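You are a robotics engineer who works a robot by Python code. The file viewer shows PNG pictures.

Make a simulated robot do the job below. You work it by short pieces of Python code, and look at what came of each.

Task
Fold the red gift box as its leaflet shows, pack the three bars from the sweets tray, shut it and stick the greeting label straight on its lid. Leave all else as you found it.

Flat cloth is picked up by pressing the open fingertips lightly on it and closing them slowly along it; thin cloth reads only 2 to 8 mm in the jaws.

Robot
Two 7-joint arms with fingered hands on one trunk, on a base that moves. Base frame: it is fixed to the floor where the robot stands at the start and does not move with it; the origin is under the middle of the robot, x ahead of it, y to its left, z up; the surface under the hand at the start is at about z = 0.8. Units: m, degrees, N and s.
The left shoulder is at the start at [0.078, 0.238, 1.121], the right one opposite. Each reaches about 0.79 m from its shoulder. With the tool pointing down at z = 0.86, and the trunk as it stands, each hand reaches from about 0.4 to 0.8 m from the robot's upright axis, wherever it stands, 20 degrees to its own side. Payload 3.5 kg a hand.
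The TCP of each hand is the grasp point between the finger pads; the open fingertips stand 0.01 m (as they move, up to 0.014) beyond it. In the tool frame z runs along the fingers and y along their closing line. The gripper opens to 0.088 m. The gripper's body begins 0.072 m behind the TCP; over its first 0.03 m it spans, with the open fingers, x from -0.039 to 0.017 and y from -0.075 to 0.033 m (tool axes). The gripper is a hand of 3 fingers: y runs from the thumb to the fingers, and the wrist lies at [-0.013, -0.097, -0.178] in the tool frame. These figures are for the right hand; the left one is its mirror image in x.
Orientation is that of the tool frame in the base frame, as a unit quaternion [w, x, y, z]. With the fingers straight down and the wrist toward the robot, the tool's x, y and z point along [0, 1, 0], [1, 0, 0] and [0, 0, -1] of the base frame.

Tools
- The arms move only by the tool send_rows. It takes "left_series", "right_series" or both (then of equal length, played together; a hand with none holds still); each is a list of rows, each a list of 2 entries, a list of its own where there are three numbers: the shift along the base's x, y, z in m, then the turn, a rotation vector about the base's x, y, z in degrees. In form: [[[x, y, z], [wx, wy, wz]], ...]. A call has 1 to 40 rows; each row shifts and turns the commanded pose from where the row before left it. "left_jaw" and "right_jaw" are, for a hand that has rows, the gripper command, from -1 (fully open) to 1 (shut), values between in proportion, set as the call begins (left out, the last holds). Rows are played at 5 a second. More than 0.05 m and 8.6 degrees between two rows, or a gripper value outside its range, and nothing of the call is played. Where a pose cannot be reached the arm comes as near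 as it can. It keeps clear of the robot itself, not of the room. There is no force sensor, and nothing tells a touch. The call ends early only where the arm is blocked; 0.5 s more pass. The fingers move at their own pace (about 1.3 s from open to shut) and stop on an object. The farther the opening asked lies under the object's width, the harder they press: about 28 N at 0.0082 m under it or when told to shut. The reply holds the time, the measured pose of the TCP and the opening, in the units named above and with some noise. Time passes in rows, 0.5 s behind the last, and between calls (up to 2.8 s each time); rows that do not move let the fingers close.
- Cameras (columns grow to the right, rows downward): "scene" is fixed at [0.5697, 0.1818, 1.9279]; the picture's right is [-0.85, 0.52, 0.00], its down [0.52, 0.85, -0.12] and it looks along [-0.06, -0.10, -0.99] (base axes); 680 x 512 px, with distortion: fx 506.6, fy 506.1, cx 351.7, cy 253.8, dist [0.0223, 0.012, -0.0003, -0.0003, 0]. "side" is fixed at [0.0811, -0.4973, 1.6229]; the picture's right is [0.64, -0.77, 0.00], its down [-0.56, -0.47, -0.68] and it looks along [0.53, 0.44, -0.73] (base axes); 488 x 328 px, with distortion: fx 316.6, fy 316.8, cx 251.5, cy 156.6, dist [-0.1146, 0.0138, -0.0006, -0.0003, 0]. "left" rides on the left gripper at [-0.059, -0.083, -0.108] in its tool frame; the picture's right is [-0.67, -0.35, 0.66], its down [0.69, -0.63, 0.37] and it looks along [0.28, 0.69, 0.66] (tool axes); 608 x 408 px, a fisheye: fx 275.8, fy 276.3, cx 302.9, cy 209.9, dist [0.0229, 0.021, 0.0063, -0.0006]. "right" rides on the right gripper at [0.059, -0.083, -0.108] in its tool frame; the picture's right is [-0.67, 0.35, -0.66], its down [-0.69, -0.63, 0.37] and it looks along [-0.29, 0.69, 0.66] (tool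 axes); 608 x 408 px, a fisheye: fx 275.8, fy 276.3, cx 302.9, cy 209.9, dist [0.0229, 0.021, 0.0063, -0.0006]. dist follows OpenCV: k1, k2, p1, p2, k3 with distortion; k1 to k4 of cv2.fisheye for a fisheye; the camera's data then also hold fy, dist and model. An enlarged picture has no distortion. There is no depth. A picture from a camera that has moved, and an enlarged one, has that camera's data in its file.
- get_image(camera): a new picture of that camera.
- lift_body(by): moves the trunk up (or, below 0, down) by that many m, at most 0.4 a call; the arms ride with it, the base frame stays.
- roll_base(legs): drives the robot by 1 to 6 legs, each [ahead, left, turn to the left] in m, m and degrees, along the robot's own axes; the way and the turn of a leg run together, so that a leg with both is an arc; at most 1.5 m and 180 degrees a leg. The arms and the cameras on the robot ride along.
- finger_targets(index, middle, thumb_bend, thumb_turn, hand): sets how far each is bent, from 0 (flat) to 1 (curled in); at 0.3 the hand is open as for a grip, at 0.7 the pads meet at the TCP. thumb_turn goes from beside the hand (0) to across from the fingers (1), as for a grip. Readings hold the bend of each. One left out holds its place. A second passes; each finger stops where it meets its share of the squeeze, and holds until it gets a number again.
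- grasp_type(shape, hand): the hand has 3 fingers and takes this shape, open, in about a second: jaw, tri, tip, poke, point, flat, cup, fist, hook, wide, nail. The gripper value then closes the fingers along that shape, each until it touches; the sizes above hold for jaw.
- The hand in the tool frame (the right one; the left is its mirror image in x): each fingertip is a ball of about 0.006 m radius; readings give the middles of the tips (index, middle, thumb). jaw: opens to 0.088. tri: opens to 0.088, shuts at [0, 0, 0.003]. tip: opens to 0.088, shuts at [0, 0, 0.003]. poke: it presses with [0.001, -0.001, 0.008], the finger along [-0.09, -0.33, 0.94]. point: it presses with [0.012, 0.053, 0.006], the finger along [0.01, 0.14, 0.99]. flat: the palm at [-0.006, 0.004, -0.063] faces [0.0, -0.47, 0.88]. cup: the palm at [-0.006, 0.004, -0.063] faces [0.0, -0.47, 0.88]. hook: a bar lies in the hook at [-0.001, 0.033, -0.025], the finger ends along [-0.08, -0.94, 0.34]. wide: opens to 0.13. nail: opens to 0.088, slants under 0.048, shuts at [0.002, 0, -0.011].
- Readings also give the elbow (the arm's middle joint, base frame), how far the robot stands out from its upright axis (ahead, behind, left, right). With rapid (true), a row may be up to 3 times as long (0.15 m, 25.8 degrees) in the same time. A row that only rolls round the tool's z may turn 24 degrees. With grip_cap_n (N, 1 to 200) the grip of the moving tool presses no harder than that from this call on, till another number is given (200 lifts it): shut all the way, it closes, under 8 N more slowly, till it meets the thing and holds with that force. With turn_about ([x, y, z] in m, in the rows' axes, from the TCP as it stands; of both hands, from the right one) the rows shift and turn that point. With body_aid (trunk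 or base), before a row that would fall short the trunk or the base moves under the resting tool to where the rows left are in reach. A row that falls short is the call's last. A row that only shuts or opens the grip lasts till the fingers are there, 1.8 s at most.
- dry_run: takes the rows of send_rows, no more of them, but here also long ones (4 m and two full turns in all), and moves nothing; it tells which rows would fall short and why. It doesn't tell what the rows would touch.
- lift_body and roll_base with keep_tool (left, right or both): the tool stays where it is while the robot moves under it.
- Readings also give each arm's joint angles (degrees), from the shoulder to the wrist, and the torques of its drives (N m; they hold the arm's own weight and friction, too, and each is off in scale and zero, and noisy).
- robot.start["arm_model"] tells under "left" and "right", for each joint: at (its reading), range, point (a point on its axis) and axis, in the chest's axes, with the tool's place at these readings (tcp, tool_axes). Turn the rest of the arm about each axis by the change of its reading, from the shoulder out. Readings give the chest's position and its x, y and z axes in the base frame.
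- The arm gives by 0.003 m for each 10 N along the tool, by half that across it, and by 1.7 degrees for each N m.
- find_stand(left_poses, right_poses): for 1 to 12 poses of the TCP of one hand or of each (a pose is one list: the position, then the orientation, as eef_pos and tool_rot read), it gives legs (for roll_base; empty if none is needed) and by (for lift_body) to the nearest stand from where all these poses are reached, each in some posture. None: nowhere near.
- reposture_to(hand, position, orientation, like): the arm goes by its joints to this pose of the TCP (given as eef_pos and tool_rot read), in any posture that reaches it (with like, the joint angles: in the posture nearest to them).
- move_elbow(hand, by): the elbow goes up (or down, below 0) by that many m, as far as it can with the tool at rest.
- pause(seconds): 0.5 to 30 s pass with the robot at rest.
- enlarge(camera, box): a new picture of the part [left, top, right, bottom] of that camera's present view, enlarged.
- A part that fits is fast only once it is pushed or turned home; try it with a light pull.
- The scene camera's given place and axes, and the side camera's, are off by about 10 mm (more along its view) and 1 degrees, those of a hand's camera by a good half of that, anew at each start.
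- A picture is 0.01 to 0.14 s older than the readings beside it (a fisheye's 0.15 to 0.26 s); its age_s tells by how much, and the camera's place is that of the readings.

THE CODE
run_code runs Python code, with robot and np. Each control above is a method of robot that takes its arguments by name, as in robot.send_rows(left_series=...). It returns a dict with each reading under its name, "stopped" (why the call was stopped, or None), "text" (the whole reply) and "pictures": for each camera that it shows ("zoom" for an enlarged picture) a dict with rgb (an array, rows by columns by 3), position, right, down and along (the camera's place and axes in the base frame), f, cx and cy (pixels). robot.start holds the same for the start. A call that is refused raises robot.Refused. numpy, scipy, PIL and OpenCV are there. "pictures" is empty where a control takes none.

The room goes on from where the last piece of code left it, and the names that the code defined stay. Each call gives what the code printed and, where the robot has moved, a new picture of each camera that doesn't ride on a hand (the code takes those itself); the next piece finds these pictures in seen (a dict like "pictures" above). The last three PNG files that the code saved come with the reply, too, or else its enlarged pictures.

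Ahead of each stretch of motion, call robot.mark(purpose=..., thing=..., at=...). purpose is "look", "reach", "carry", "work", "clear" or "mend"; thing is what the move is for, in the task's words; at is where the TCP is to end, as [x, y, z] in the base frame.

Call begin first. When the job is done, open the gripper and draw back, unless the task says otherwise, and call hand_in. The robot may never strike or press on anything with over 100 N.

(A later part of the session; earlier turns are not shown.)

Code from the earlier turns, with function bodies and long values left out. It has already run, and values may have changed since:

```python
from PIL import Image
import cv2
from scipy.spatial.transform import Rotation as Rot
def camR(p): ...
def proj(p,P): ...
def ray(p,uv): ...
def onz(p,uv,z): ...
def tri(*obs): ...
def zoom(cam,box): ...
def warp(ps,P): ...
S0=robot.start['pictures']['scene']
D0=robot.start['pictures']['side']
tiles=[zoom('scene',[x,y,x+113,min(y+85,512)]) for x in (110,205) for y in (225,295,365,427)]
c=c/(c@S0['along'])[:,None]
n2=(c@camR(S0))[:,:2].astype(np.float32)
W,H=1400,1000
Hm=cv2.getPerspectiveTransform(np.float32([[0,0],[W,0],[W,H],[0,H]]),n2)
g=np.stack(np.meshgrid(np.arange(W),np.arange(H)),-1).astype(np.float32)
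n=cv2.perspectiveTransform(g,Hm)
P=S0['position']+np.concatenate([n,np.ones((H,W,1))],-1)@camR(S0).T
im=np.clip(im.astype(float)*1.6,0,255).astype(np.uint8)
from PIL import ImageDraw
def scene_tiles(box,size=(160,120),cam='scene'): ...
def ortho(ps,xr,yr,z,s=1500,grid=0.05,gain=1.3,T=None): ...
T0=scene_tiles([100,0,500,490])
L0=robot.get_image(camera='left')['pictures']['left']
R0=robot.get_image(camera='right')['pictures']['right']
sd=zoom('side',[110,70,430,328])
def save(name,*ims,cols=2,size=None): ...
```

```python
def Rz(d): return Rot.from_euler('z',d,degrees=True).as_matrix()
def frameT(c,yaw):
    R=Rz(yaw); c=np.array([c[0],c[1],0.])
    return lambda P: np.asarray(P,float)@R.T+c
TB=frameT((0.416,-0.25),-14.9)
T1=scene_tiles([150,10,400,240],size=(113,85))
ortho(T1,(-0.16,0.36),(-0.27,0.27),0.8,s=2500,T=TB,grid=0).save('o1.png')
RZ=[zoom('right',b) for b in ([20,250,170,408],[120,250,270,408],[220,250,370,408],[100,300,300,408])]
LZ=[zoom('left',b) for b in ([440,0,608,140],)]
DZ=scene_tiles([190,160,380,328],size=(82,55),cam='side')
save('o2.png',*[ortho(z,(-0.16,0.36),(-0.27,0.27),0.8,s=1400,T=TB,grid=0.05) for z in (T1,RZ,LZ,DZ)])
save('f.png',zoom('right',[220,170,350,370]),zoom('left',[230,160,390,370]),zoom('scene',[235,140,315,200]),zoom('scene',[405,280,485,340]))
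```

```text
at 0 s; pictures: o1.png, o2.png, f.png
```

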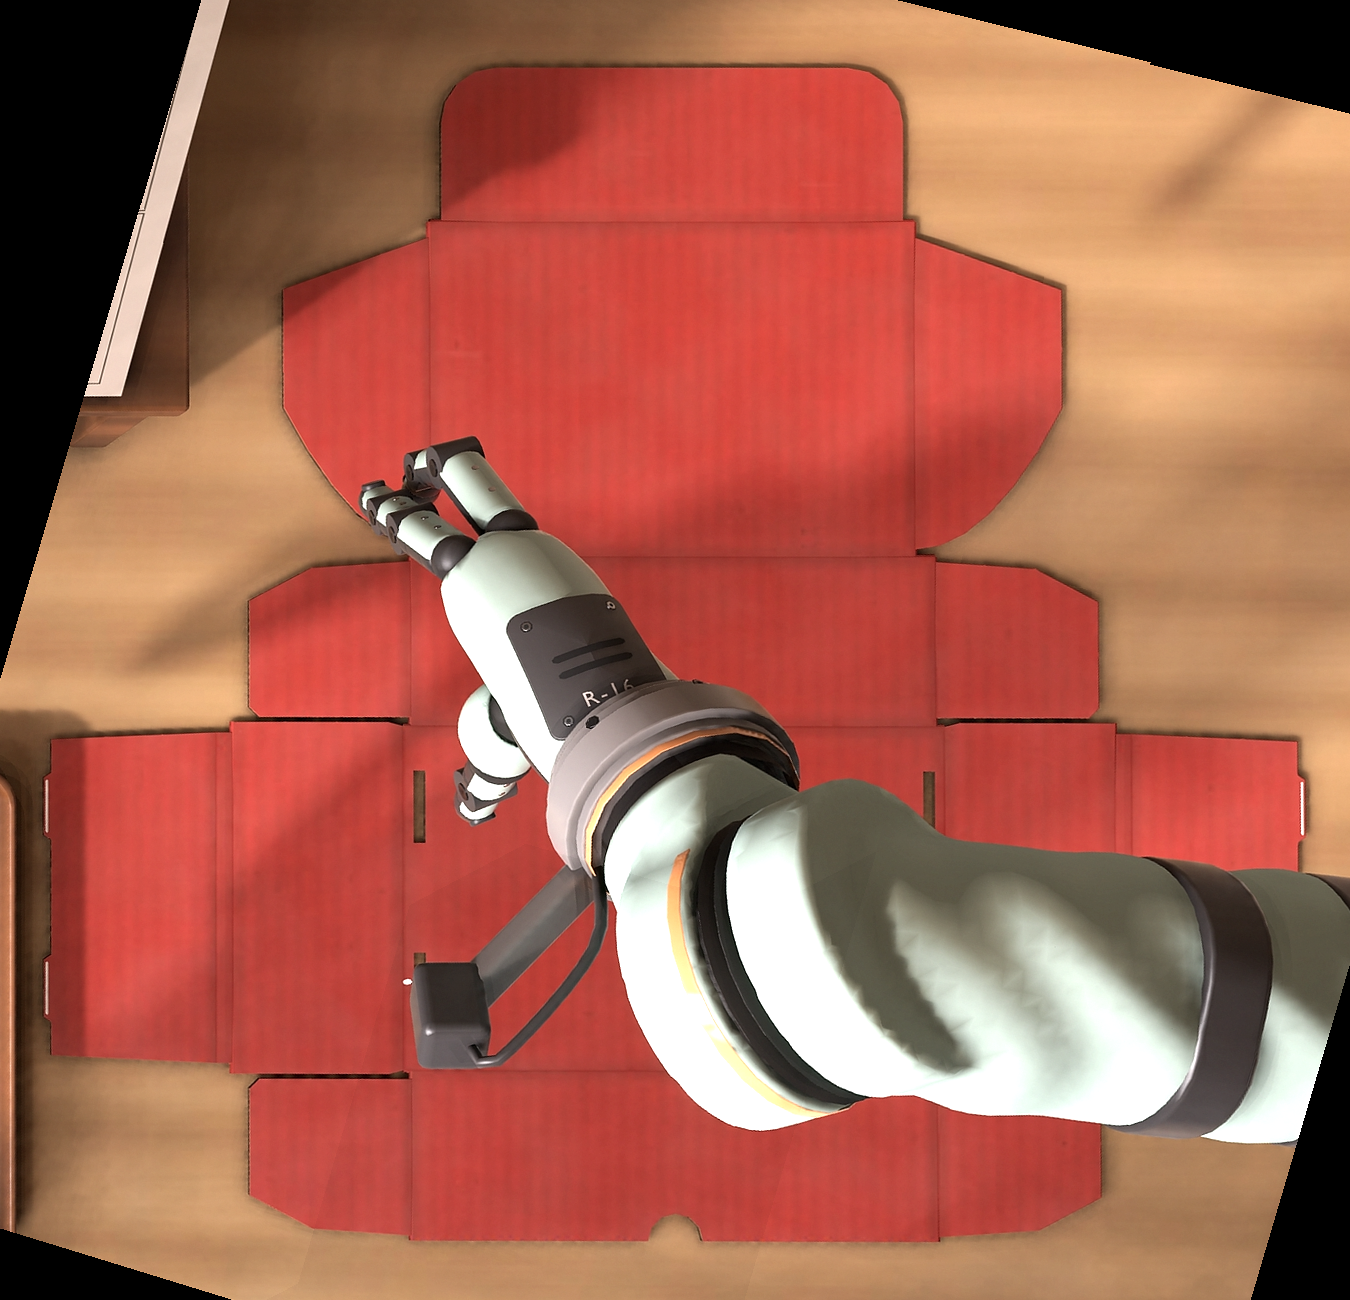

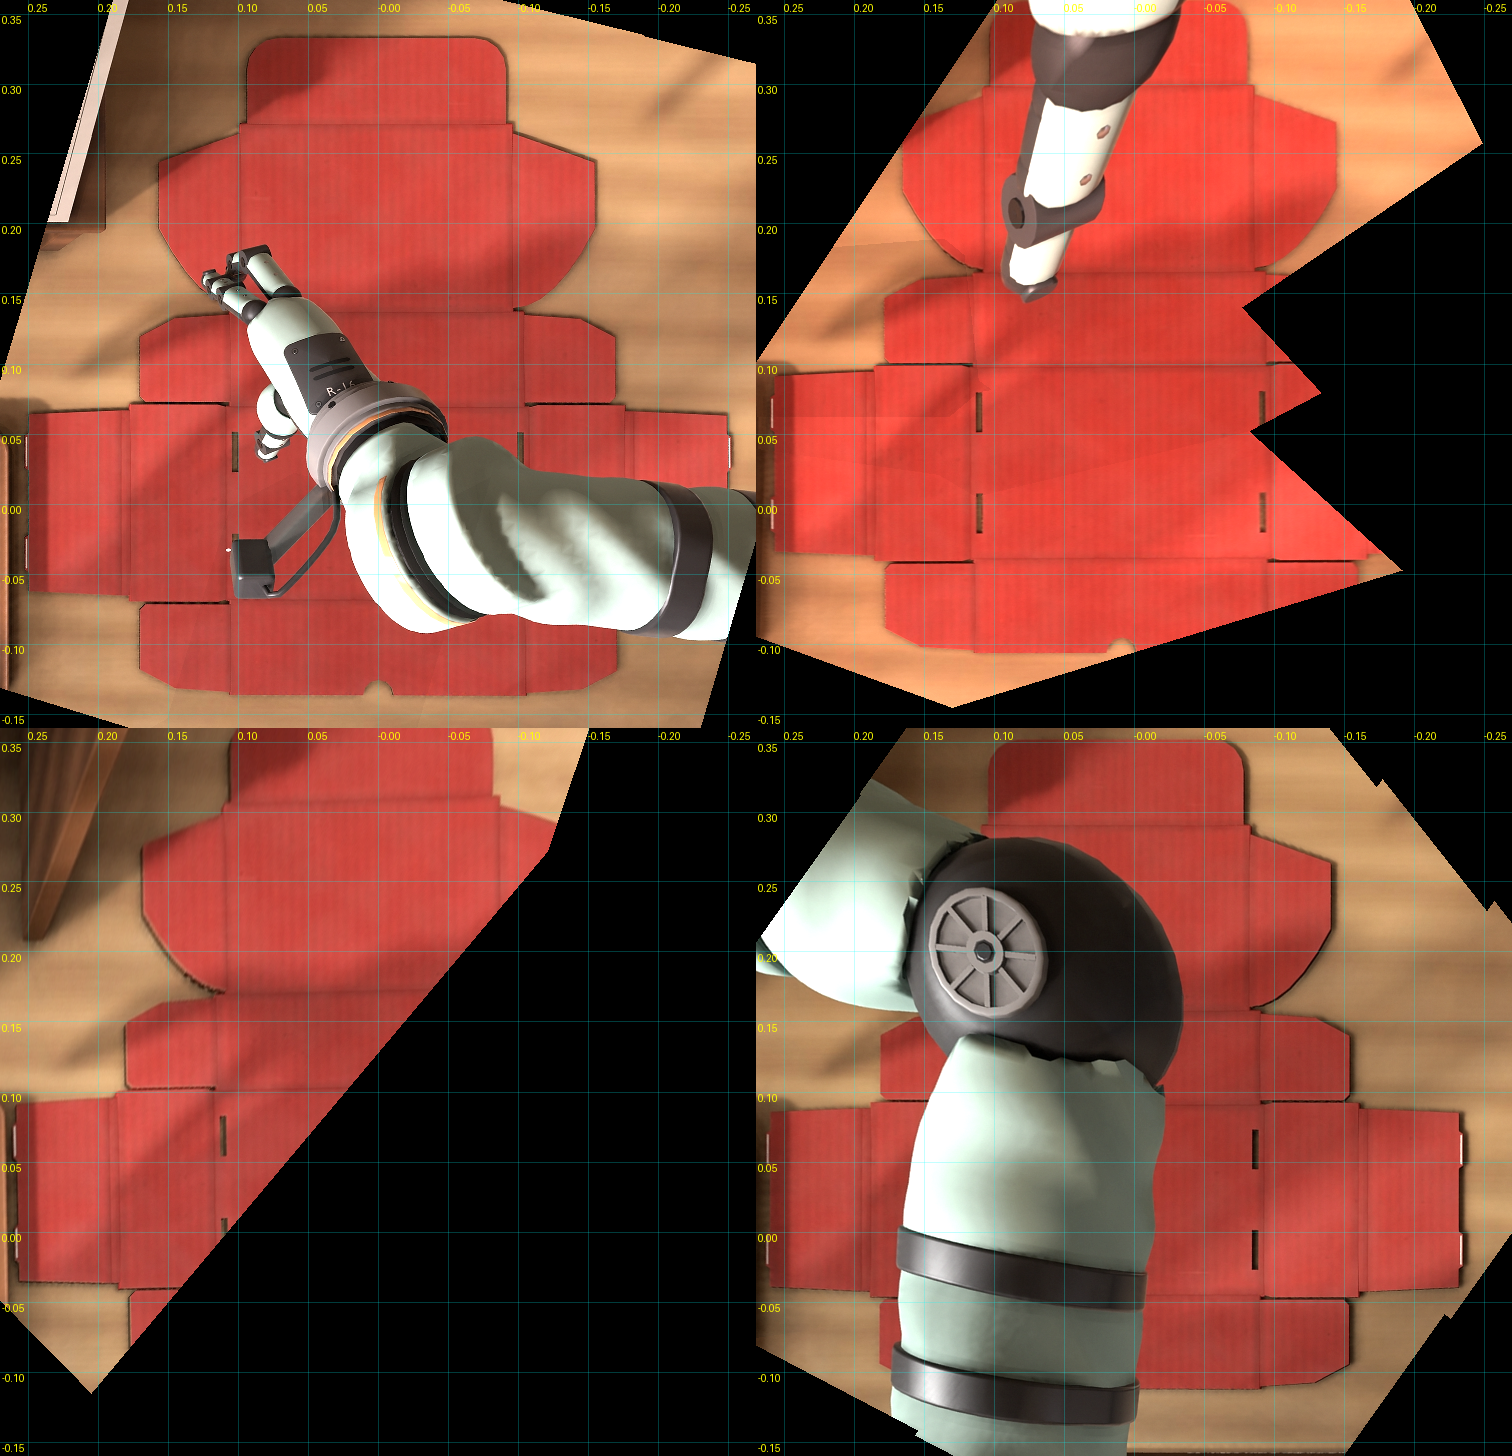

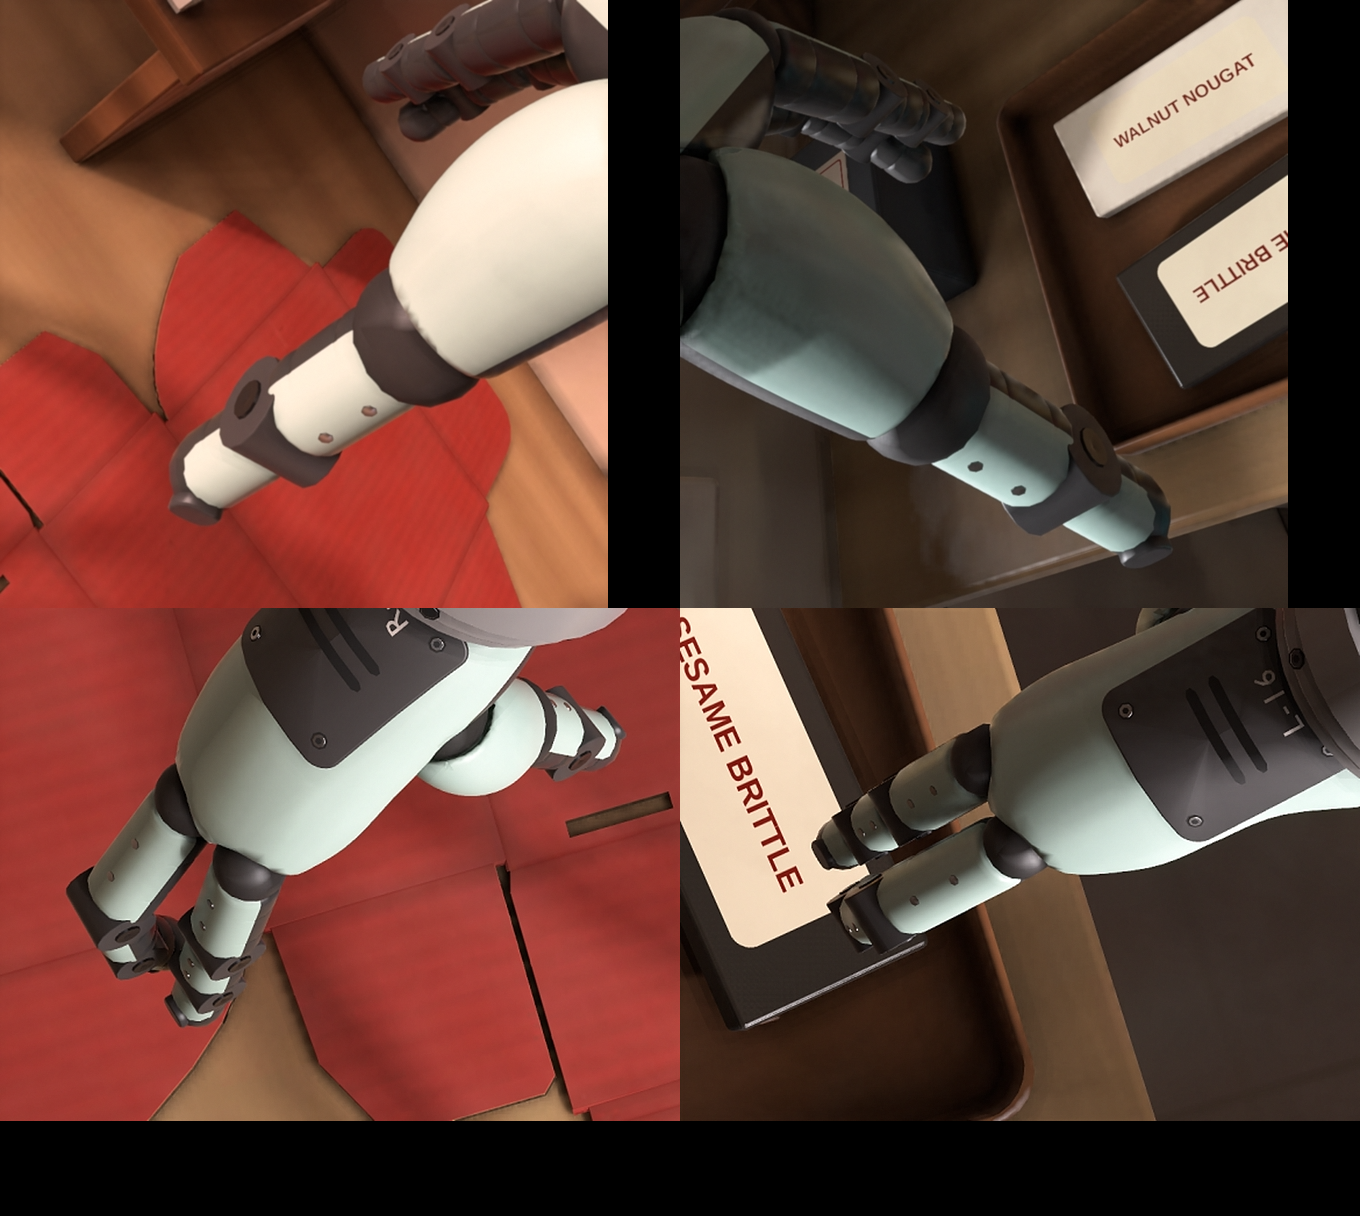

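```python
from scipy.optimize import least_squares
FE={'sLB':(.037,.1016),'sLF':(-.037,.1016),'sRB':(.037,-.1016),'sRF':(-.037,-.1016),
'oLB':(.070,.1768),'oLF':(-.070,.1768),'oRB':(.070,-.1768),'oRF':(-.070,-.1768),
'iLB':(.0628,.2494),'iLF':(-.0628,.2494),'iRB':(.0628,-.2494),'iRF':(-.0628,-.2494),
'fL':(-.1365,.1054),'fR':(-.1365,-.1054),'n':(-.1264,0),'wL':(.2434,.1558),'wR':(.2434,-.1558),'lL':(.2713,.0976),'lR':(.2713,-.0976),
'eLF':(-.1185,.170),'eRF':(-.1185,-.170),'eLB':(.1185,.170),'eRB':(.1185,-.170)}
def o2w(px,s,off=(0,0)): return TB([0.36-(px[1]-off[1])/s,0.27-(px[0]-off[0])/s,0.8])
picks={'scene':(2500,(0,0),{'sLB':(419.5,807),'oLB':(231,722),'oLF':(231,1072),'iLB':(51,740),'iLF':(50,1054),'fL':(411,1240),'fR':(939,1241),'n':(675,1215),'wL':(283,291),'wR':(1062,290),'lL':(428,221),'lR':(916,220),'iRB':(1298,742),'oRB':(1116,724),'eLF':(249,1193),'eRF':(1101,1196),'eRB':(1098,602),'eLB':(248,601)}),
'right':(1400,(756,0),{'sLB':(979,412),'sLF':(979,513),'sRB':(1262,411),'sRF':(1263,513),'oLB':(874,365),'oLF':(875,560),'iLB':(775,375),'iLF':(775,551),'fL':(975,653),'n':(1122,638),'wR':(1336,123),'lL':(982,86),'lR':(1254,85),'eLF':(885,628),'eLB':(884,298)}),
'left':(1400,(0,728),{'sLB':(223,1136),'oLB':(115,1093),'oLF':(118,1289),'iLB':(16,1104),'iLF':(19,1281),'wL':(142,846),'lR':(499,796),'eLB':(125,1026)}),
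'side':(1400,(756,728),{'sRB':(1255,1149),'sRF':(1255,1250),'oRB':(1358,1103),'oRF':(1359,1299),'iRB':(1459,1112),'iRF':(1459,1288),'wR':(1332,863),'lR':(1250,826),'lL':(982,825),'fR':(1261,1389),'oLB':(871,1102),'iLB':(772,1112),'iLF':(771,1288)})}
def Q2R(q): return Rot.from_quat([q[1],q[2],q[3],q[0]]).as_matrix()
def R2Q(R):
    q=Rot.from_matrix(R).as_quat(); return [q[3],q[0],q[1],q[2]]
P0={'scene':S0,'side':D0,'left':L0,'right':R0}
OBS=[]  # (cam, campos, camR, dir in cam axes, target, sigma)
def addobs(cam,p,v,t,sig): OBS.append((cam,np.array(p['position']),camR(p),np.linalg.solve(camR(p),v/np.linalg.norm(v)),t,sig))
for c,(s,off,d) in picks.items():
    for k,px in d.items(): addobs(c,P0[c],o2w(px,s,off)-P0[c]['position'],('F',FE[k]),{'scene':.0006,'side':.001,'right':.002,'left':.002}[c])
st=robot.start
def tipw(r,h,i): return np.array(r[h+'_eef_pos'])+Q2R(r[h+'_tool_rot'])@np.array(r[h+'_fingertips'][i])
zr=zoom('right',[220,170,350,370]); zl=zoom('left',[230,160,390,370]); z1=zoom('scene',[235,140,315,200]); z2=zoom('scene',[405,280,485,340])
for c,p,h,i,uv,sg in [('right',zr,'right',0,(383,81),.005),('right',zr,'right',1,(421,122),.005),('left',zl,'left',0,(946-680,123),.005),('left',zl,'left',1,(910-680,161),.005),('scene',z1,'right',0,(190,1003-608),.002),('scene',z1,'right',2,(603,738-608),.002),('scene',z2,'left',0,(832-680,847-608),.002)]:
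    addobs(c,p,ray(p,uv)[0],('W',tipw(st,h,i)),sg)
CN=['scene','side','left','right']
def BA(x0=None):
    def res(x):
        out=[]
        for c,pos,R,d,t,sg in OBS:
            k=CN.index(c)*6; pp=pos+R@x[k:k+3]; RR=R@Rot.from_rotvec(x[k+3:k+6]).as_matrix()
            X=frameT(x[24:26],x[26])([t[1][0]*x[28],t[1][1]*x[28],x[27]]) if t[0]=='F' else t[1]
            q=np.linalg.solve(RR,X-pp); out+=list((q/np.linalg.norm(q)-d/np.linalg.norm(d))/sg)
        for k,c in enumerate(CN):
            f=1 if k<2 else .55
            out+=list(x[6*k:6*k+3]/(np.array([.006,.006,.012])*f))+list(x[6*k+3:6*k+6]/(.011*f))
        out.append((x[27]-.802)/.01)
        return np.array(out)
    if x0 is None: x0=np.r_[np.zeros(24),.445,-.248,-14.9,.802,1]
    s=least_squares(res,x0,loss='soft_l1',x_scale='jac'); return s.x,np.sqrt(np.diag(np.linalg.inv(s.jac.T@s.jac))),s.fun
CAL,sd_,fun=BA(); np.set_printoptions(precision=4,suppress=True,linewidth=160)
print(CAL[:24].reshape(4,6),CAL[24:],sd_[24:],np.abs(fun).max(),fun.std())
def fix(p,c):
    k=CN.index(c)*6; R=camR(p); q=dict(p); q['position']=p['position']+R@CAL[k:k+3]; RR=R@Rot.from_rotvec(CAL[k+3:k+6]).as_matrix()
    q['right'],q['down'],q['along']=RR.T; return q
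TB=frameT(CAL[24:26],CAL[26])
ortho([fix(t,'scene') for t in T0],(-0.5,0.5),(-0.45,0.8),CAL[27],s=1100,T=TB).save('o.png')
save('s.png',zoom('side',[0,0,488,328]),zoom('scene',[380,0,680,300]),zoom('scene',[380,250,680,512]),zoom('right',[304,200,608,408]))
```

```text
[[-0.0063  0.0029 -0.0044 -0.0068 -0.0113 -0.0076]
 [ 0.0095 -0.0005 -0.0166  0.0033 -0.0064 -0.0062]
 [-0.0058 -0.0025 -0.0066  0.0034  0.0051  0.0144]
 [ 0.0029  0.0017 -0.0096  0.0044  0.0001 -0.0005]] [  0.4423  -0.2494 -14.494    0.8061   0.9969] [0.0017 0.002  0.2138 0.0027 0.0051] 2.3781638898460655 0.5406725771504536
at 0 s; pictures: o.png, s.png
```

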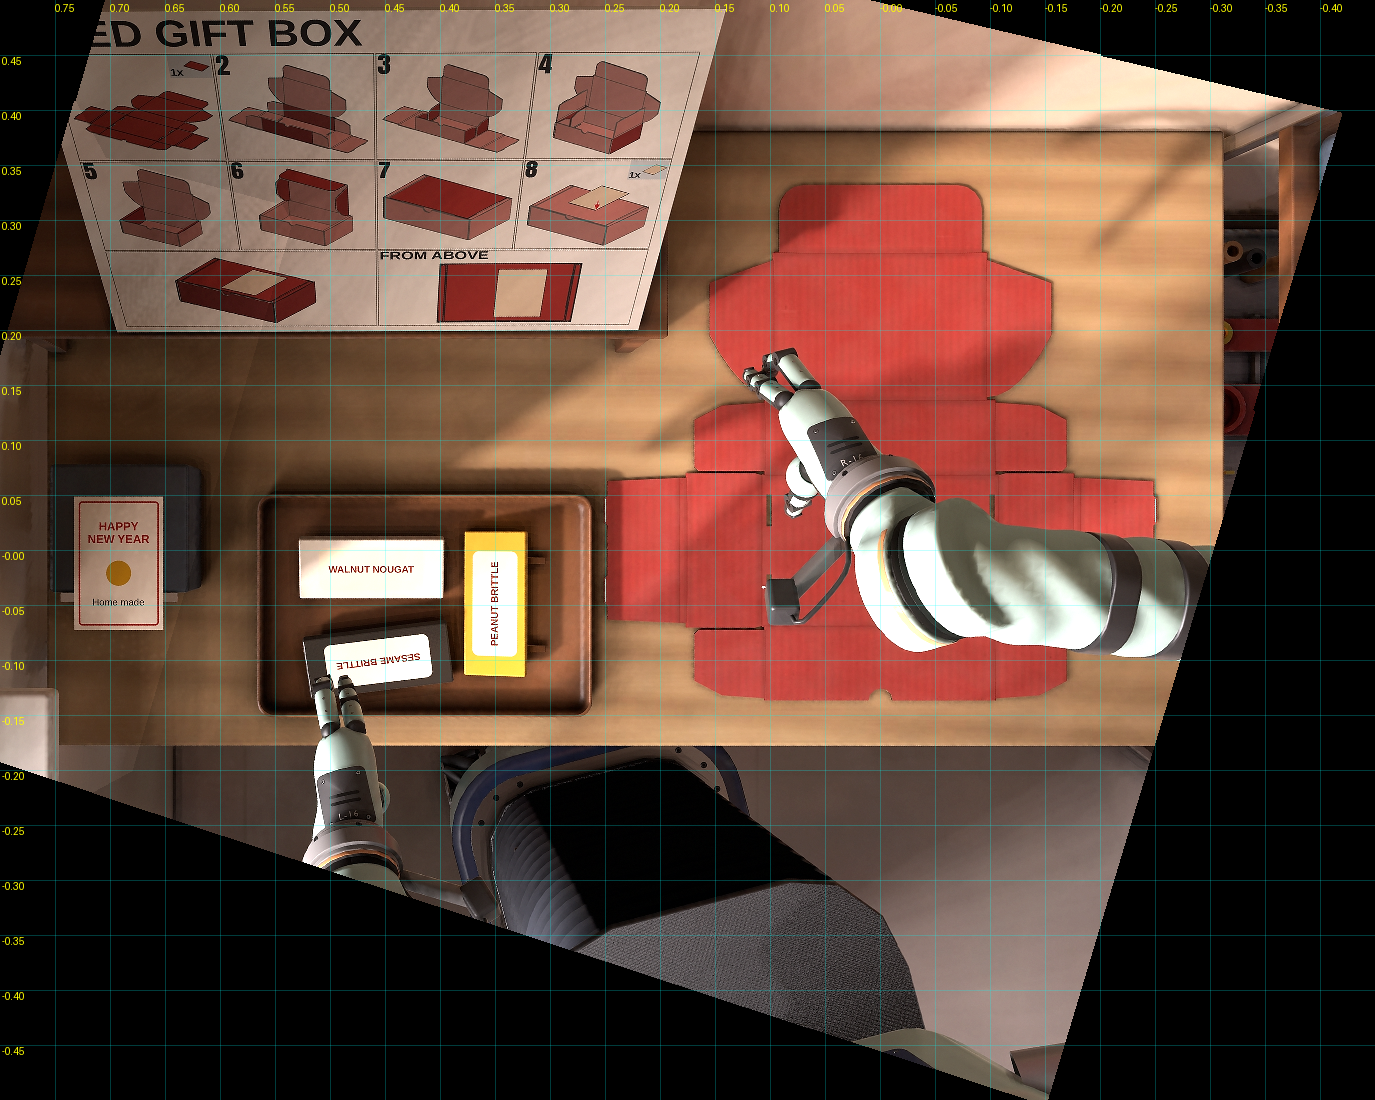

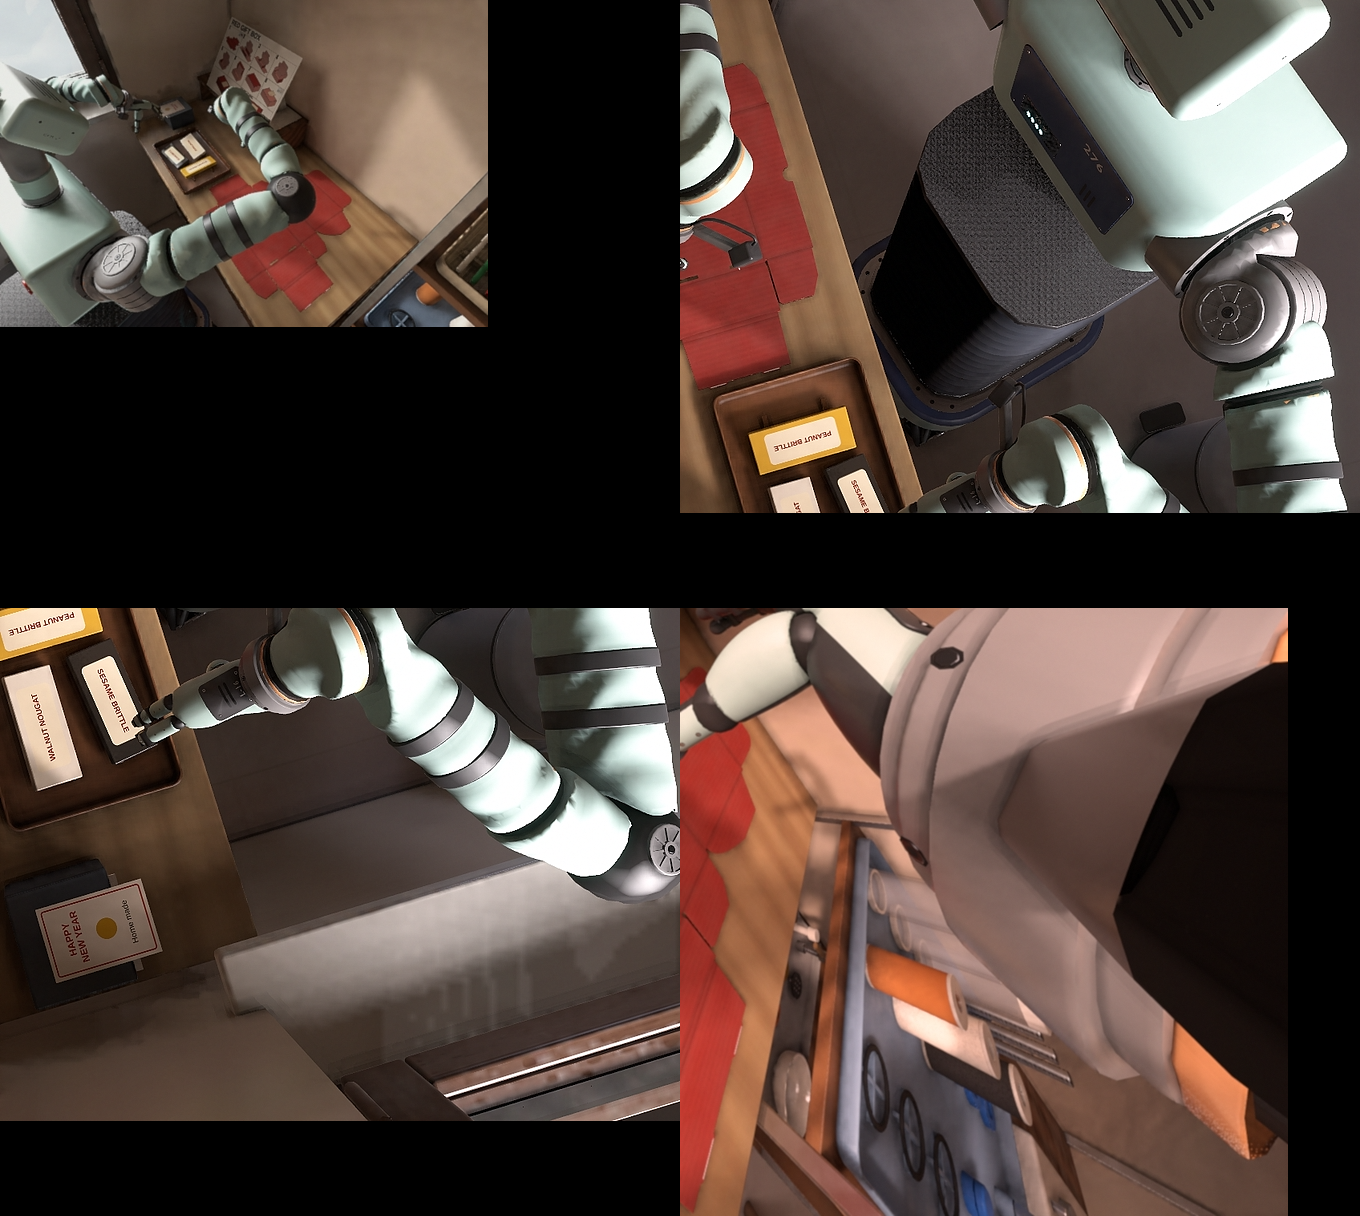

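```python
ZT=0.804
C0=np.array([CAL[24],CAL[25],ZT]); YAW=CAL[26]; RB=Rz(YAW)
def B2W(P): return np.asarray(P,float)@RB.T+C0
def W2B(P): return (np.asarray(P,float)-C0)@RB
def draw(p,lines,col=(0,255,0),im=None,w=1,sc=1):
    if im is None:
        im=Image.fromarray(p['rgb']); im=im.resize((int(im.width*sc),int(im.height*sc)),Image.BICUBIC)
    d=ImageDraw.Draw(im)
    for L in lines:
        L=np.asarray(L,float); pts=np.concatenate([np.linspace(L[i],L[i+1],8) for i in range(len(L)-1)])
        W=B2W(pts)
        if ((W-p['position'])@p['along']).min()<0.01: continue
        d.line([tuple((x+.5)*sc-.5) for x in proj(p,W)],fill=col,width=w)
    return im
za=fix(zoom('side',[330,150,488,328]),'side'); zb=fix(zoom('right',[330,250,520,408]),'right')
ls=[[(a,-0.33,-0.3),(a,-0.33,0.5)] for a in (-0.1,0,0.1)]
save('s.png',draw(za,ls,sc=1.4),draw(zb,ls))
print(W2B([0,0,ZT]))
r=robot.dry_run(right_series=[[[0,0,-0.1],[0,0,0]]]); print(r['text'], r.keys())
```

```text
[-0.4906  0.1308  0.    ]
every row is in reach
right fingertips at the last pose, as now bent (base frame): [[0.614, -0.102, 0.943], [0.615, -0.116, 0.942], [0.515, -0.107, 0.944]] dict_keys(['stopped', 'text', 'every row is in reach', 'right fingertips at the last pose, as now bent (base frame)', 'pictures'])
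at 0 s; pictures: scene, side, s.png
```

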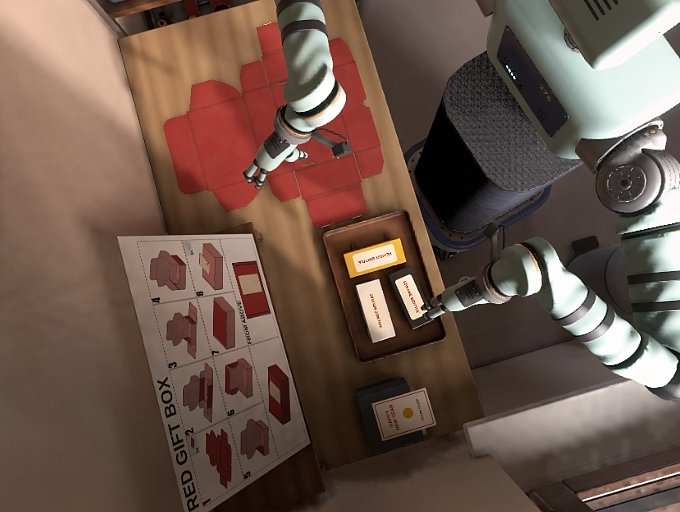

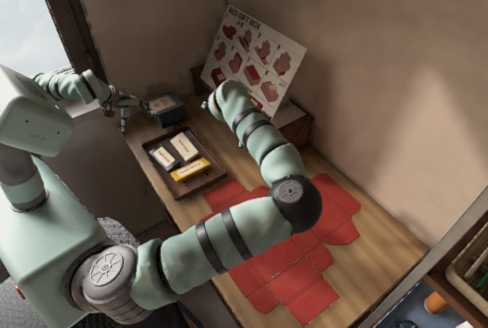

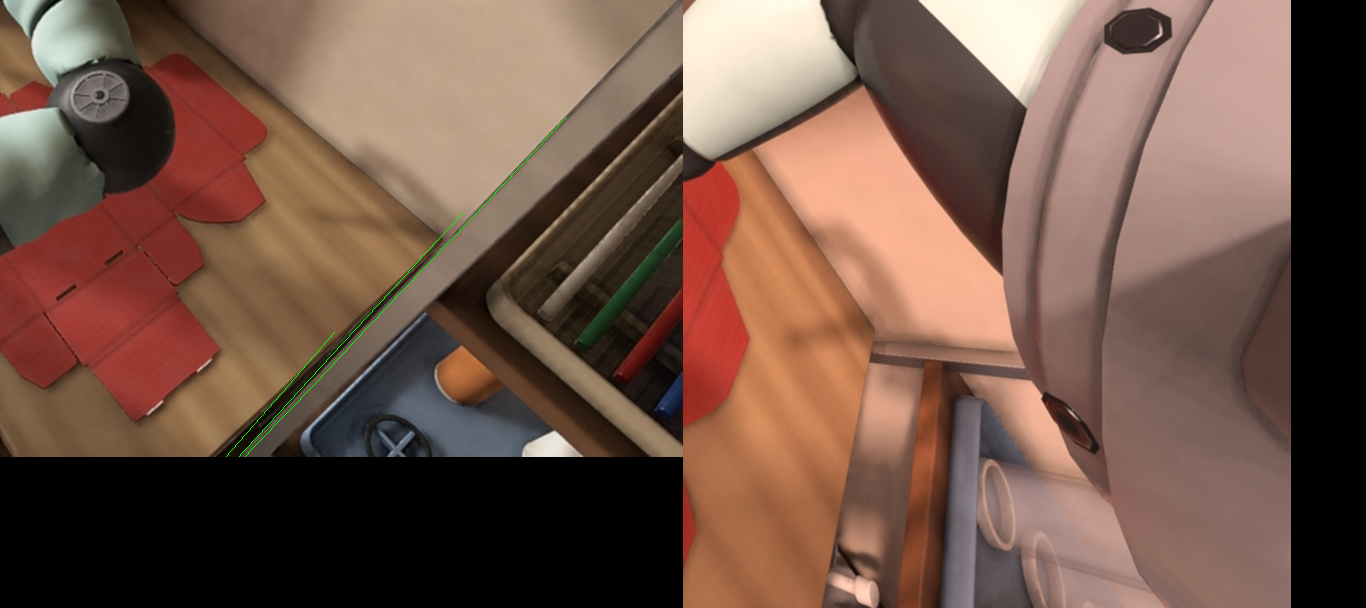

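```python
zb=fix(zoom('right',[304,200,608,408]),'right')
def onb(p,uv,b):
    o=W2B(p['position']); v=ray(p,uv)@RB; return o+v*((b-o[1])/v[:,1])[:,None]
print(onb(zb,[(80,510),(180,600),(195,355-608+608),(140,215)],-0.33))
ls=[[(a,-0.33,-0.3),(a,-0.33,0.5)] for a in (-0.1,0,0.1)]
save('s.png',draw(zb,ls),draw(fix(zoom('scene',[60,0,380,120]),'scene'),ls))
AM=robot.start['arm_model']
def fk(h,q):
    m=AM[h]; R=np.eye(3); t=np.zeros(3); pts=[]; axs=[]
    for i in range(7):
        p=R@np.array(m['point'][i])+t; ax=R@np.array(m['axis'][i]); ax/=np.linalg.norm(ax); pts.append(p); axs.append(ax)
        Ri=Rot.from_rotvec(ax*np.radians(q[i]-m['at'][i])).as_matrix(); R=Ri@R; t=Ri@(t-p)+p
    return R@np.array(m['tcp'])+t, R@np.array(m['tool_axes']).T, np.array(pts), np.array(axs)
def tool(yaw=0,pitch=0,roll=0,spin=0):
    # box frame. pitch>0: fingers point ahead; roll>0: fingers lean to the left; yaw about up; spin about tool z
    R0=np.array([[0,1,0],[1,0,0],[0,0,-1.]]).T
    return Rz(yaw)@Rot.from_euler('x',roll,degrees=True).as_matrix()@Rot.from_euler('y',-pitch,degrees=True).as_matrix()@R0@Rz(spin)
def ik(h,p,R,stand,q0=None,lift=0):
    a,b,hd=stand; Rc=Rz(hd)@np.array(st['chest axes']).T; pc=np.array([a,b,0])+Rz(hd)@np.array([0.0257,0,1.1219+lift-ZT])
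    pl=Rc.T@(np.array(p)-pc); Rl=Rc.T@R; rg=np.array(AM[h]['range']); q0=np.array(AM[h]['at'] if q0 is None else q0,float)
    def f(q):
        t,Rq,_,_=fk(h,q); return np.r_[(t-pl)*1000,Rot.from_matrix(Rq@Rl.T).as_rotvec()*200,(q-q0)*.003]
    s=least_squares(f,np.clip(q0,rg[:,0]+3,rg[:,1]-3),bounds=(rg[:,0]+2,rg[:,1]-2))
    pts=fk(h,s.x)[2]@Rc.T+pc
    return s.x.round(0),round(float(np.linalg.norm(s.fun[:6])),1),pts[3].round(2),pts[5].round(2)
tests=[('left',(0,0.12,0.01),tool(-90)),('left',(-.03,0.13,0.01),tool(-70)),('left',(0,0.1,0.04),tool(-90,-20)),('left',(0,0.14,0.04),tool(0,0,-45)),('left',(-0.07,0.16,0.01),tool(0,30)),('left',(-0.06,0.68,0.08),tool(20,80)),('left',(-0.03,0.45,0.02),tool(0)),('left',(-0.05,0.35,0.02),tool(-90)),
('right',(-0.12,-0.03,0.01),tool(0,30)),('right',(-0.04,-0.03,0.06),tool(0,30)),('right',(0.3,-0.0,0.03),tool(0)),('right',(-0.06,0,0.25),tool(0,30)),('right',(0,-0.1,0.04),tool(90)),('right',(0,-0.1,0.04),tool(90,-20)),('right',(0,-0.14,0.04),tool(0,0,45))]
for stand in [(-0.49,0.131,14.5),(-0.52,0.03,0),(-0.58,0.03,0)]:
    print(stand)
    for h,p,R in tests: print(' ',h,p,*ik(h,p,R,stand))
```

```text
[[ 0.0096 -0.33   -0.0085]
 [ 0.0141 -0.33    0.0994]
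 [ 0.1785 -0.33    0.1083]
 [ 0.3551 -0.33    0.001 ]]
(-0.49, 0.131, 14.5)
  left (0, 0.12, 0.01) [ 66.   3. -41.  65.  96. -92. -23.] 0.0 [-0.22  0.39  0.15] [0.01 0.22 0.19]
  left (-0.03, 0.13, 0.01) [ 62.  14. -52.  87.  83. -80.   6.] 0.0 [-0.23  0.44  0.14] [-0.05  0.23  0.19]
  left (0, 0.1, 0.04) [  80.   -5.  -47.   55.   94. -105.   -8.] 0.0 [-0.19  0.33  0.21] [0.01 0.13 0.24]
  left (0, 0.14, 0.04) [ 48.  20. -48. 100.  51. -59.  85.] 0.0 [-0.29  0.48  0.1 ] [-0.1   0.27  0.16]
  left (-0.07, 0.16, 0.01) [  58.   18.  -83.  114.   17. -113.  124.] 0.0 [-0.26  0.46  0.12] [-0.24  0.17  0.12]
  left (-0.06, 0.68, 0.08) [ 15.  62. -36.  90. -73. -71. 170.] 0.0 [-0.49  0.64  0.16] [-0.24  0.63  0.02]
  left (-0.03, 0.45, 0.02) [ 46.  56. -43. 112.  62. -80.  67.] 0.0 [-0.36  0.63  0.19] [-0.13  0.46  0.2 ]
  left (-0.05, 0.35, 0.02) [  47.   28.  -22.   89.  115. -117.  -22.] 0.0 [-0.3   0.53  0.12] [-0.04  0.45  0.2 ]
  right (-0.12, -0.03, 0.01) [ 114.   -8. -145.  142. -162.  127.  -18.] 65.2 [-0.14  0.15  0.33] [-0.31  0.04  0.12]
  right (-0.04, -0.03, 0.06) [ -20.   32.   11.  141. -162.   46. -170.] 87.2 [-0.45 -0.27  0.09] [-0.19 -0.16  0.15]
  right (0.3, -0.0, 0.03) [  80.   43.  -73.   42. -129.   54. -155.] 0.0 [-0.06 -0.12  0.27] [ 0.2  -0.01  0.21]
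  right (-0.06, 0, 0.25) [ 168.   58. -145.  142. -134.   77.  -78.] 79.9 [-0.22 -0.15  0.6 ] [-0.16  0.05  0.41]
  right (0, -0.1, 0.04) [ 110.   85. -145.   98. -162.  -47. -109.] 32.1 [-0.14 -0.28  0.41] [ 0.03 -0.22  0.19]
  right (0, -0.1, 0.04) [ 117.   81. -145.  125. -135.   26. -170.] 71.1 [-0.14 -0.26  0.43] [-0.06 -0.1   0.21]
  right (0, -0.14, 0.04) [  67.  108. -108.  116. -104.  -22. -105.] 0.0 [-0.25 -0.35  0.39] [-0.1  -0.27  0.16]
(-0.52, 0.03, 0)
  left (0, 0.12, 0.01) [  50.   29.  -27.   84.  104. -100.  -21.] 0.0 [-0.23  0.36  0.13] [0.01 0.22 0.19]
  left (-0.03, 0.13, 0.01) [ 45.  40. -34. 102.  91. -83.   1.] 0.0 [-0.26  0.42  0.13] [-0.05  0.23  0.19]
  left (0, 0.1, 0.04) [  63.   27.  -39.   83.  103. -114.    0.] 0.0 [-0.18  0.33  0.17] [0.01 0.13 0.24]
  left (0, 0.14, 0.04) [ 31.  45. -28. 110.  64. -54.  74.] 0.0 [-0.32  0.46  0.12] [-0.1   0.27  0.16]
  left (-0.07, 0.16, 0.01) [  41.   49.  -70.  130.    9. -103.  121.] 0.0 [-0.29  0.46  0.14] [-0.24  0.17  0.12]
  left (-0.06, 0.68, 0.08) [ -8.  53.   6.  83. -90. -49. 170.] 32.8 [-0.5   0.51  0.14] [-0.24  0.59  0.04]
  left (-0.03, 0.45, 0.02) [ 18.  81. -22. 107.  70. -55.  51.] 0.0 [-0.39  0.56  0.26] [-0.13  0.46  0.2 ]
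  left (-0.05, 0.35, 0.02) [  32.   40.    6.   88.  126. -134.  -24.] 0.0 [-0.31  0.45  0.11] [-0.04  0.45  0.2 ]
  right (-0.12, -0.03, 0.01) [ 136.  -20. -145.  127. -162.   96.  -12.] 7.4 [-0.25  0.03  0.4 ] [-0.3  -0.03  0.12]
  right (-0.04, -0.03, 0.06) [ 139.   -1. -145.  122. -162.   83.  -26.] 18.6 [-0.21 -0.04  0.46] [-0.21 -0.02  0.17]
  right (0.3, -0.0, 0.03) [  91.    6.  -85.   11. -117.   38. -152.] 71.8 [-0.15 -0.12  0.26] [ 0.12 -0.04  0.2 ]
  right (-0.06, 0, 0.25) [ 141.   41. -112.  135. -162.   99.  -76.] 0.0 [-0.22 -0.23  0.54] [-0.23 -0.01  0.36]
  right (0, -0.1, 0.04) [ 116.   46. -138.   87. -160.  -38.  -96.] 0.0 [-0.16 -0.3   0.42] [ 0.01 -0.2   0.22]
  right (0, -0.1, 0.04) [ 127.   37. -145.  107. -101.    5. -170.] 61.6 [-0.17 -0.24  0.47] [-0.06 -0.13  0.22]
  right (0, -0.14, 0.04) [  46.   70.  -56.  109. -129.   24. -112.] 0.0 [-0.3  -0.46  0.24] [-0.1  -0.27  0.16]
(-0.58, 0.03, 0)
  left (0, 0.12, 0.01) [  60.   24.  -25.   63.  104. -100.  -32.] 0.0 [-0.25  0.33  0.16] [0.01 0.22 0.19]
  left (-0.03, 0.13, 0.01) [ 51.  34. -32.  85.  94. -84.  -8.] 0.0 [-0.29  0.39  0.14] [-0.05  0.23  0.19]
  left (0, 0.1, 0.04) [  71.   21.  -37.   61.  100. -110.  -14.] 0.0 [-0.22  0.29  0.2 ] [0.01 0.13 0.24]
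  left (0, 0.14, 0.04) [ 40.  41. -30.  95.  70. -52.  65.] 0.0 [-0.34  0.43  0.13] [-0.1   0.27  0.16]
  left (-0.07, 0.16, 0.01) [ 46.  48. -66. 120.  11. -93. 115.] 0.0 [-0.33  0.45  0.15] [-0.24  0.17  0.12]
  left (-0.06, 0.68, 0.08) [  4.  55.  -1.  74. -90. -47. 170.] 31.7 [-0.5   0.51  0.13] [-0.24  0.59  0.04]
  left (-0.03, 0.45, 0.02) [ 32.  72. -27.  94.  74. -61.  43.] 0.0 [-0.4   0.54  0.23] [-0.13  0.46  0.2 ]
  left (-0.05, 0.35, 0.02) [  44.   39.    0.   70.  121. -129.  -34.] 0.0 [-0.32  0.43  0.14] [-0.04  0.45  0.2 ]
  right (-0.12, -0.03, 0.01) [ 131.   -7. -145.  118. -162.   90.  -27.] 24.2 [-0.27 -0.02  0.41] [-0.29 -0.01  0.13]
  right (-0.04, -0.03, 0.06) [ 133.    8. -145.  111. -162.   75.  -37.] 23.0 [-0.24 -0.08  0.45] [-0.21 -0.02  0.18]
  right (0.3, -0.0, 0.03) [  91.    8.  -84.   11. -119.   32. -148.] 120.5 [-0.21 -0.13  0.26] [ 0.06 -0.06  0.2 ]
  right (-0.06, 0, 0.25) [ 137.   42. -114.  124. -162.   89.  -80.] 0.0 [-0.26 -0.24  0.53] [-0.23 -0.01  0.36]
  right (0, -0.1, 0.04) [ 109.   41. -133.   67. -162.  -52.  -86.] 0.0 [-0.21 -0.28  0.38] [ 0.01 -0.2   0.22]
  right (0, -0.1, 0.04) [ 124.   35. -145.   97. -101.    3. -170.] 81.9 [-0.22 -0.23  0.45] [-0.09 -0.13  0.22]
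  right (0, -0.14, 0.04) [  52.   63.  -55.   95. -110.   27. -134.] 0.0 [-0.33 -0.44  0.22] [-0.1  -0.27  0.16]
at 0 s; pictures: s.png
```

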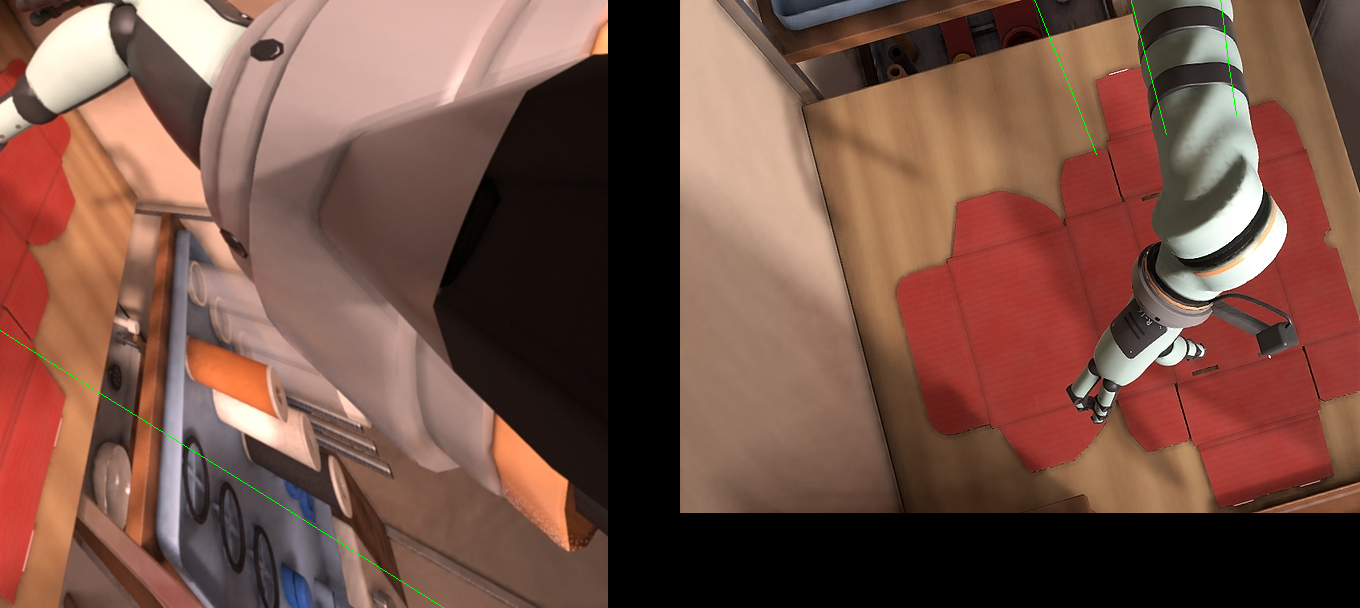

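```python
stand=(-0.50,0.04,0)
tr=[((0.0,-0.12,0.01),tool(70)),((-.03,-0.13,0.01),tool(90)),((0,-0.1,0.04),tool(90,-20)),((0,-0.1,0.1),tool(90,30)),((0,-0.14,0.04),tool(0,0,45)),((-0.06,-0.16,0.02),tool(0,30)),((0.08,-0.15,0.04),tool(0,0,35)),((-0.06,0,0.1),tool(30,30)),((0,0,0.08),tool(30,0))]
for p,R in tr: print(p,*ik('right',p,R,stand),'|',*ik('right',p,R,stand,q0=[55,40,-40,100,80,-90,30]))
print()
for p,R in [((-0.12,0.05,0.02),tool(0,25)),((-0.12,0.05,0.02),tool(-20,25)),((-0.02,0.05,0.06),tool(0,25)),((0.23,0.12,0.0),tool(0,10)),((0.23,0.12,0.0),tool(-20,10)),((0.05,0.12,0.2),tool(0,45)),((-0.04,0.12,0.17),tool(0,55))]: print(p,*ik('left',p,R,stand))
```

```text
(0.0, -0.12, 0.01) [ 114.   53. -140.  100. -149.  -16. -109.] 0.0 [-0.15 -0.32  0.42] [-0.02 -0.22  0.19] | [ 41.  44. -28. 100.  98. -85.  -7.] 0.0 [-0.25 -0.38  0.14] [-0.02 -0.22  0.19]
(-0.03, -0.13, 0.01) [ 114.   53. -141.   99. -160.  -31. -108.] 0.0 [-0.16 -0.32  0.42] [-0.02 -0.23  0.19] | [ 40.  44. -25.  98. 112. -98. -22.] 0.0 [-0.26 -0.38  0.13] [-0.02 -0.23  0.19]
(0, -0.1, 0.04) [ 127.   40. -145.  110. -103.    7. -170.] 55.7 [-0.15 -0.24  0.47] [-0.06 -0.13  0.23] | [  60.   41.  -42.   93.  109. -108.   -3.] 0.0 [-0.18 -0.33  0.19] [ 0.01 -0.13  0.24]
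(0, -0.1, 0.1) [  94.   68. -109.   91. -156.  -54. -102.] 0.0 [-0.19 -0.4   0.36] [ 0.01 -0.27  0.21] | [  40.   32.   -5.   90.  131. -103.  -28.] 0.0 [-0.25 -0.33  0.11] [ 0.01 -0.27  0.21]
(0, -0.14, 0.04) [  43.   74.  -55.  113. -131.   23. -109.] 0.0 [-0.3  -0.46  0.24] [-0.1  -0.27  0.16] | [ 18.  37.  -7. 112.  77. -68.  57.] 0.0 [-0.35 -0.37  0.08] [-0.1  -0.27  0.16]
(-0.06, -0.16, 0.02) [  -5.   37.   -6.  128. -162.   39. -170.] 78.4 [-0.48 -0.38  0.07] [-0.22 -0.27  0.11] | [  1.  28. -22. 135.   1. -69.  61.] 0.0 [-0.46 -0.33  0.04] [-0.23 -0.17  0.13]
(0.08, -0.15, 0.04) [  59.   67.  -62.   97. -121.   32. -127.] 0.0 [-0.24 -0.43  0.25] [-0.02 -0.26  0.18] | [ 35.  41. -16.  96.  75. -69.  57.] 0.0 [-0.28 -0.37  0.11] [-0.02 -0.26  0.18]
(-0.06, 0, 0.1) [  30.   42.  -30.  131. -162.   60. -170.] 56.2 [-0.3  -0.38  0.1 ] [-0.16 -0.15  0.21] | [ 25.  26. -34. 137.  28. -81.  52.] 0.0 [-0.32 -0.31  0.05] [-0.2  -0.1   0.21]
(0, 0, 0.08) [  87.   50.  -81.  113. -149.   69. -135.] 0.0 [-0.15 -0.33  0.31] [-0.08 -0.06  0.26] | [  56.   33.  -41.  112.   69. -103.   68.] 0.0 [-0.19 -0.3   0.15] [-0.08 -0.06  0.26]

(-0.12, 0.05, 0.02) [  45.   23.  -77.  128.   28. -139.  134.] 0.0 [-0.24  0.34  0.08] [-0.28  0.06  0.14]
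(-0.12, 0.05, 0.02) [  47.   36.  -77.  134.   15. -104.  110.] 0.0 [-0.23  0.4   0.11] [-0.27  0.12  0.14]
(-0.02, 0.05, 0.06) [  59.   28.  -68.  119.   35. -123.  125.] 0.0 [-0.18  0.35  0.14] [-0.18  0.06  0.18]
(0.23, 0.12, 0.0) [ 76.  20. -61.  45.  45. -55.  70.] 0.0 [-0.14  0.28  0.21] [0.1  0.13 0.16]
(0.23, 0.12, 0.0) [ 74.  22. -54.  43.  61. -43.  30.] 0.0 [-0.14  0.3   0.21] [0.12 0.18 0.16]
(0.05, 0.12, 0.2) [  65.   44.  -59.  126.   26. -111.  115.] 0.0 [-0.17  0.41  0.21] [-0.14  0.13  0.26]
(-0.04, 0.12, 0.17) [  57.   42.  -74.  139.    9. -129.  128.] 0.0 [-0.2   0.42  0.17] [-0.24  0.13  0.19]
at 0 s; pictures: none, as the robot has not moved
```

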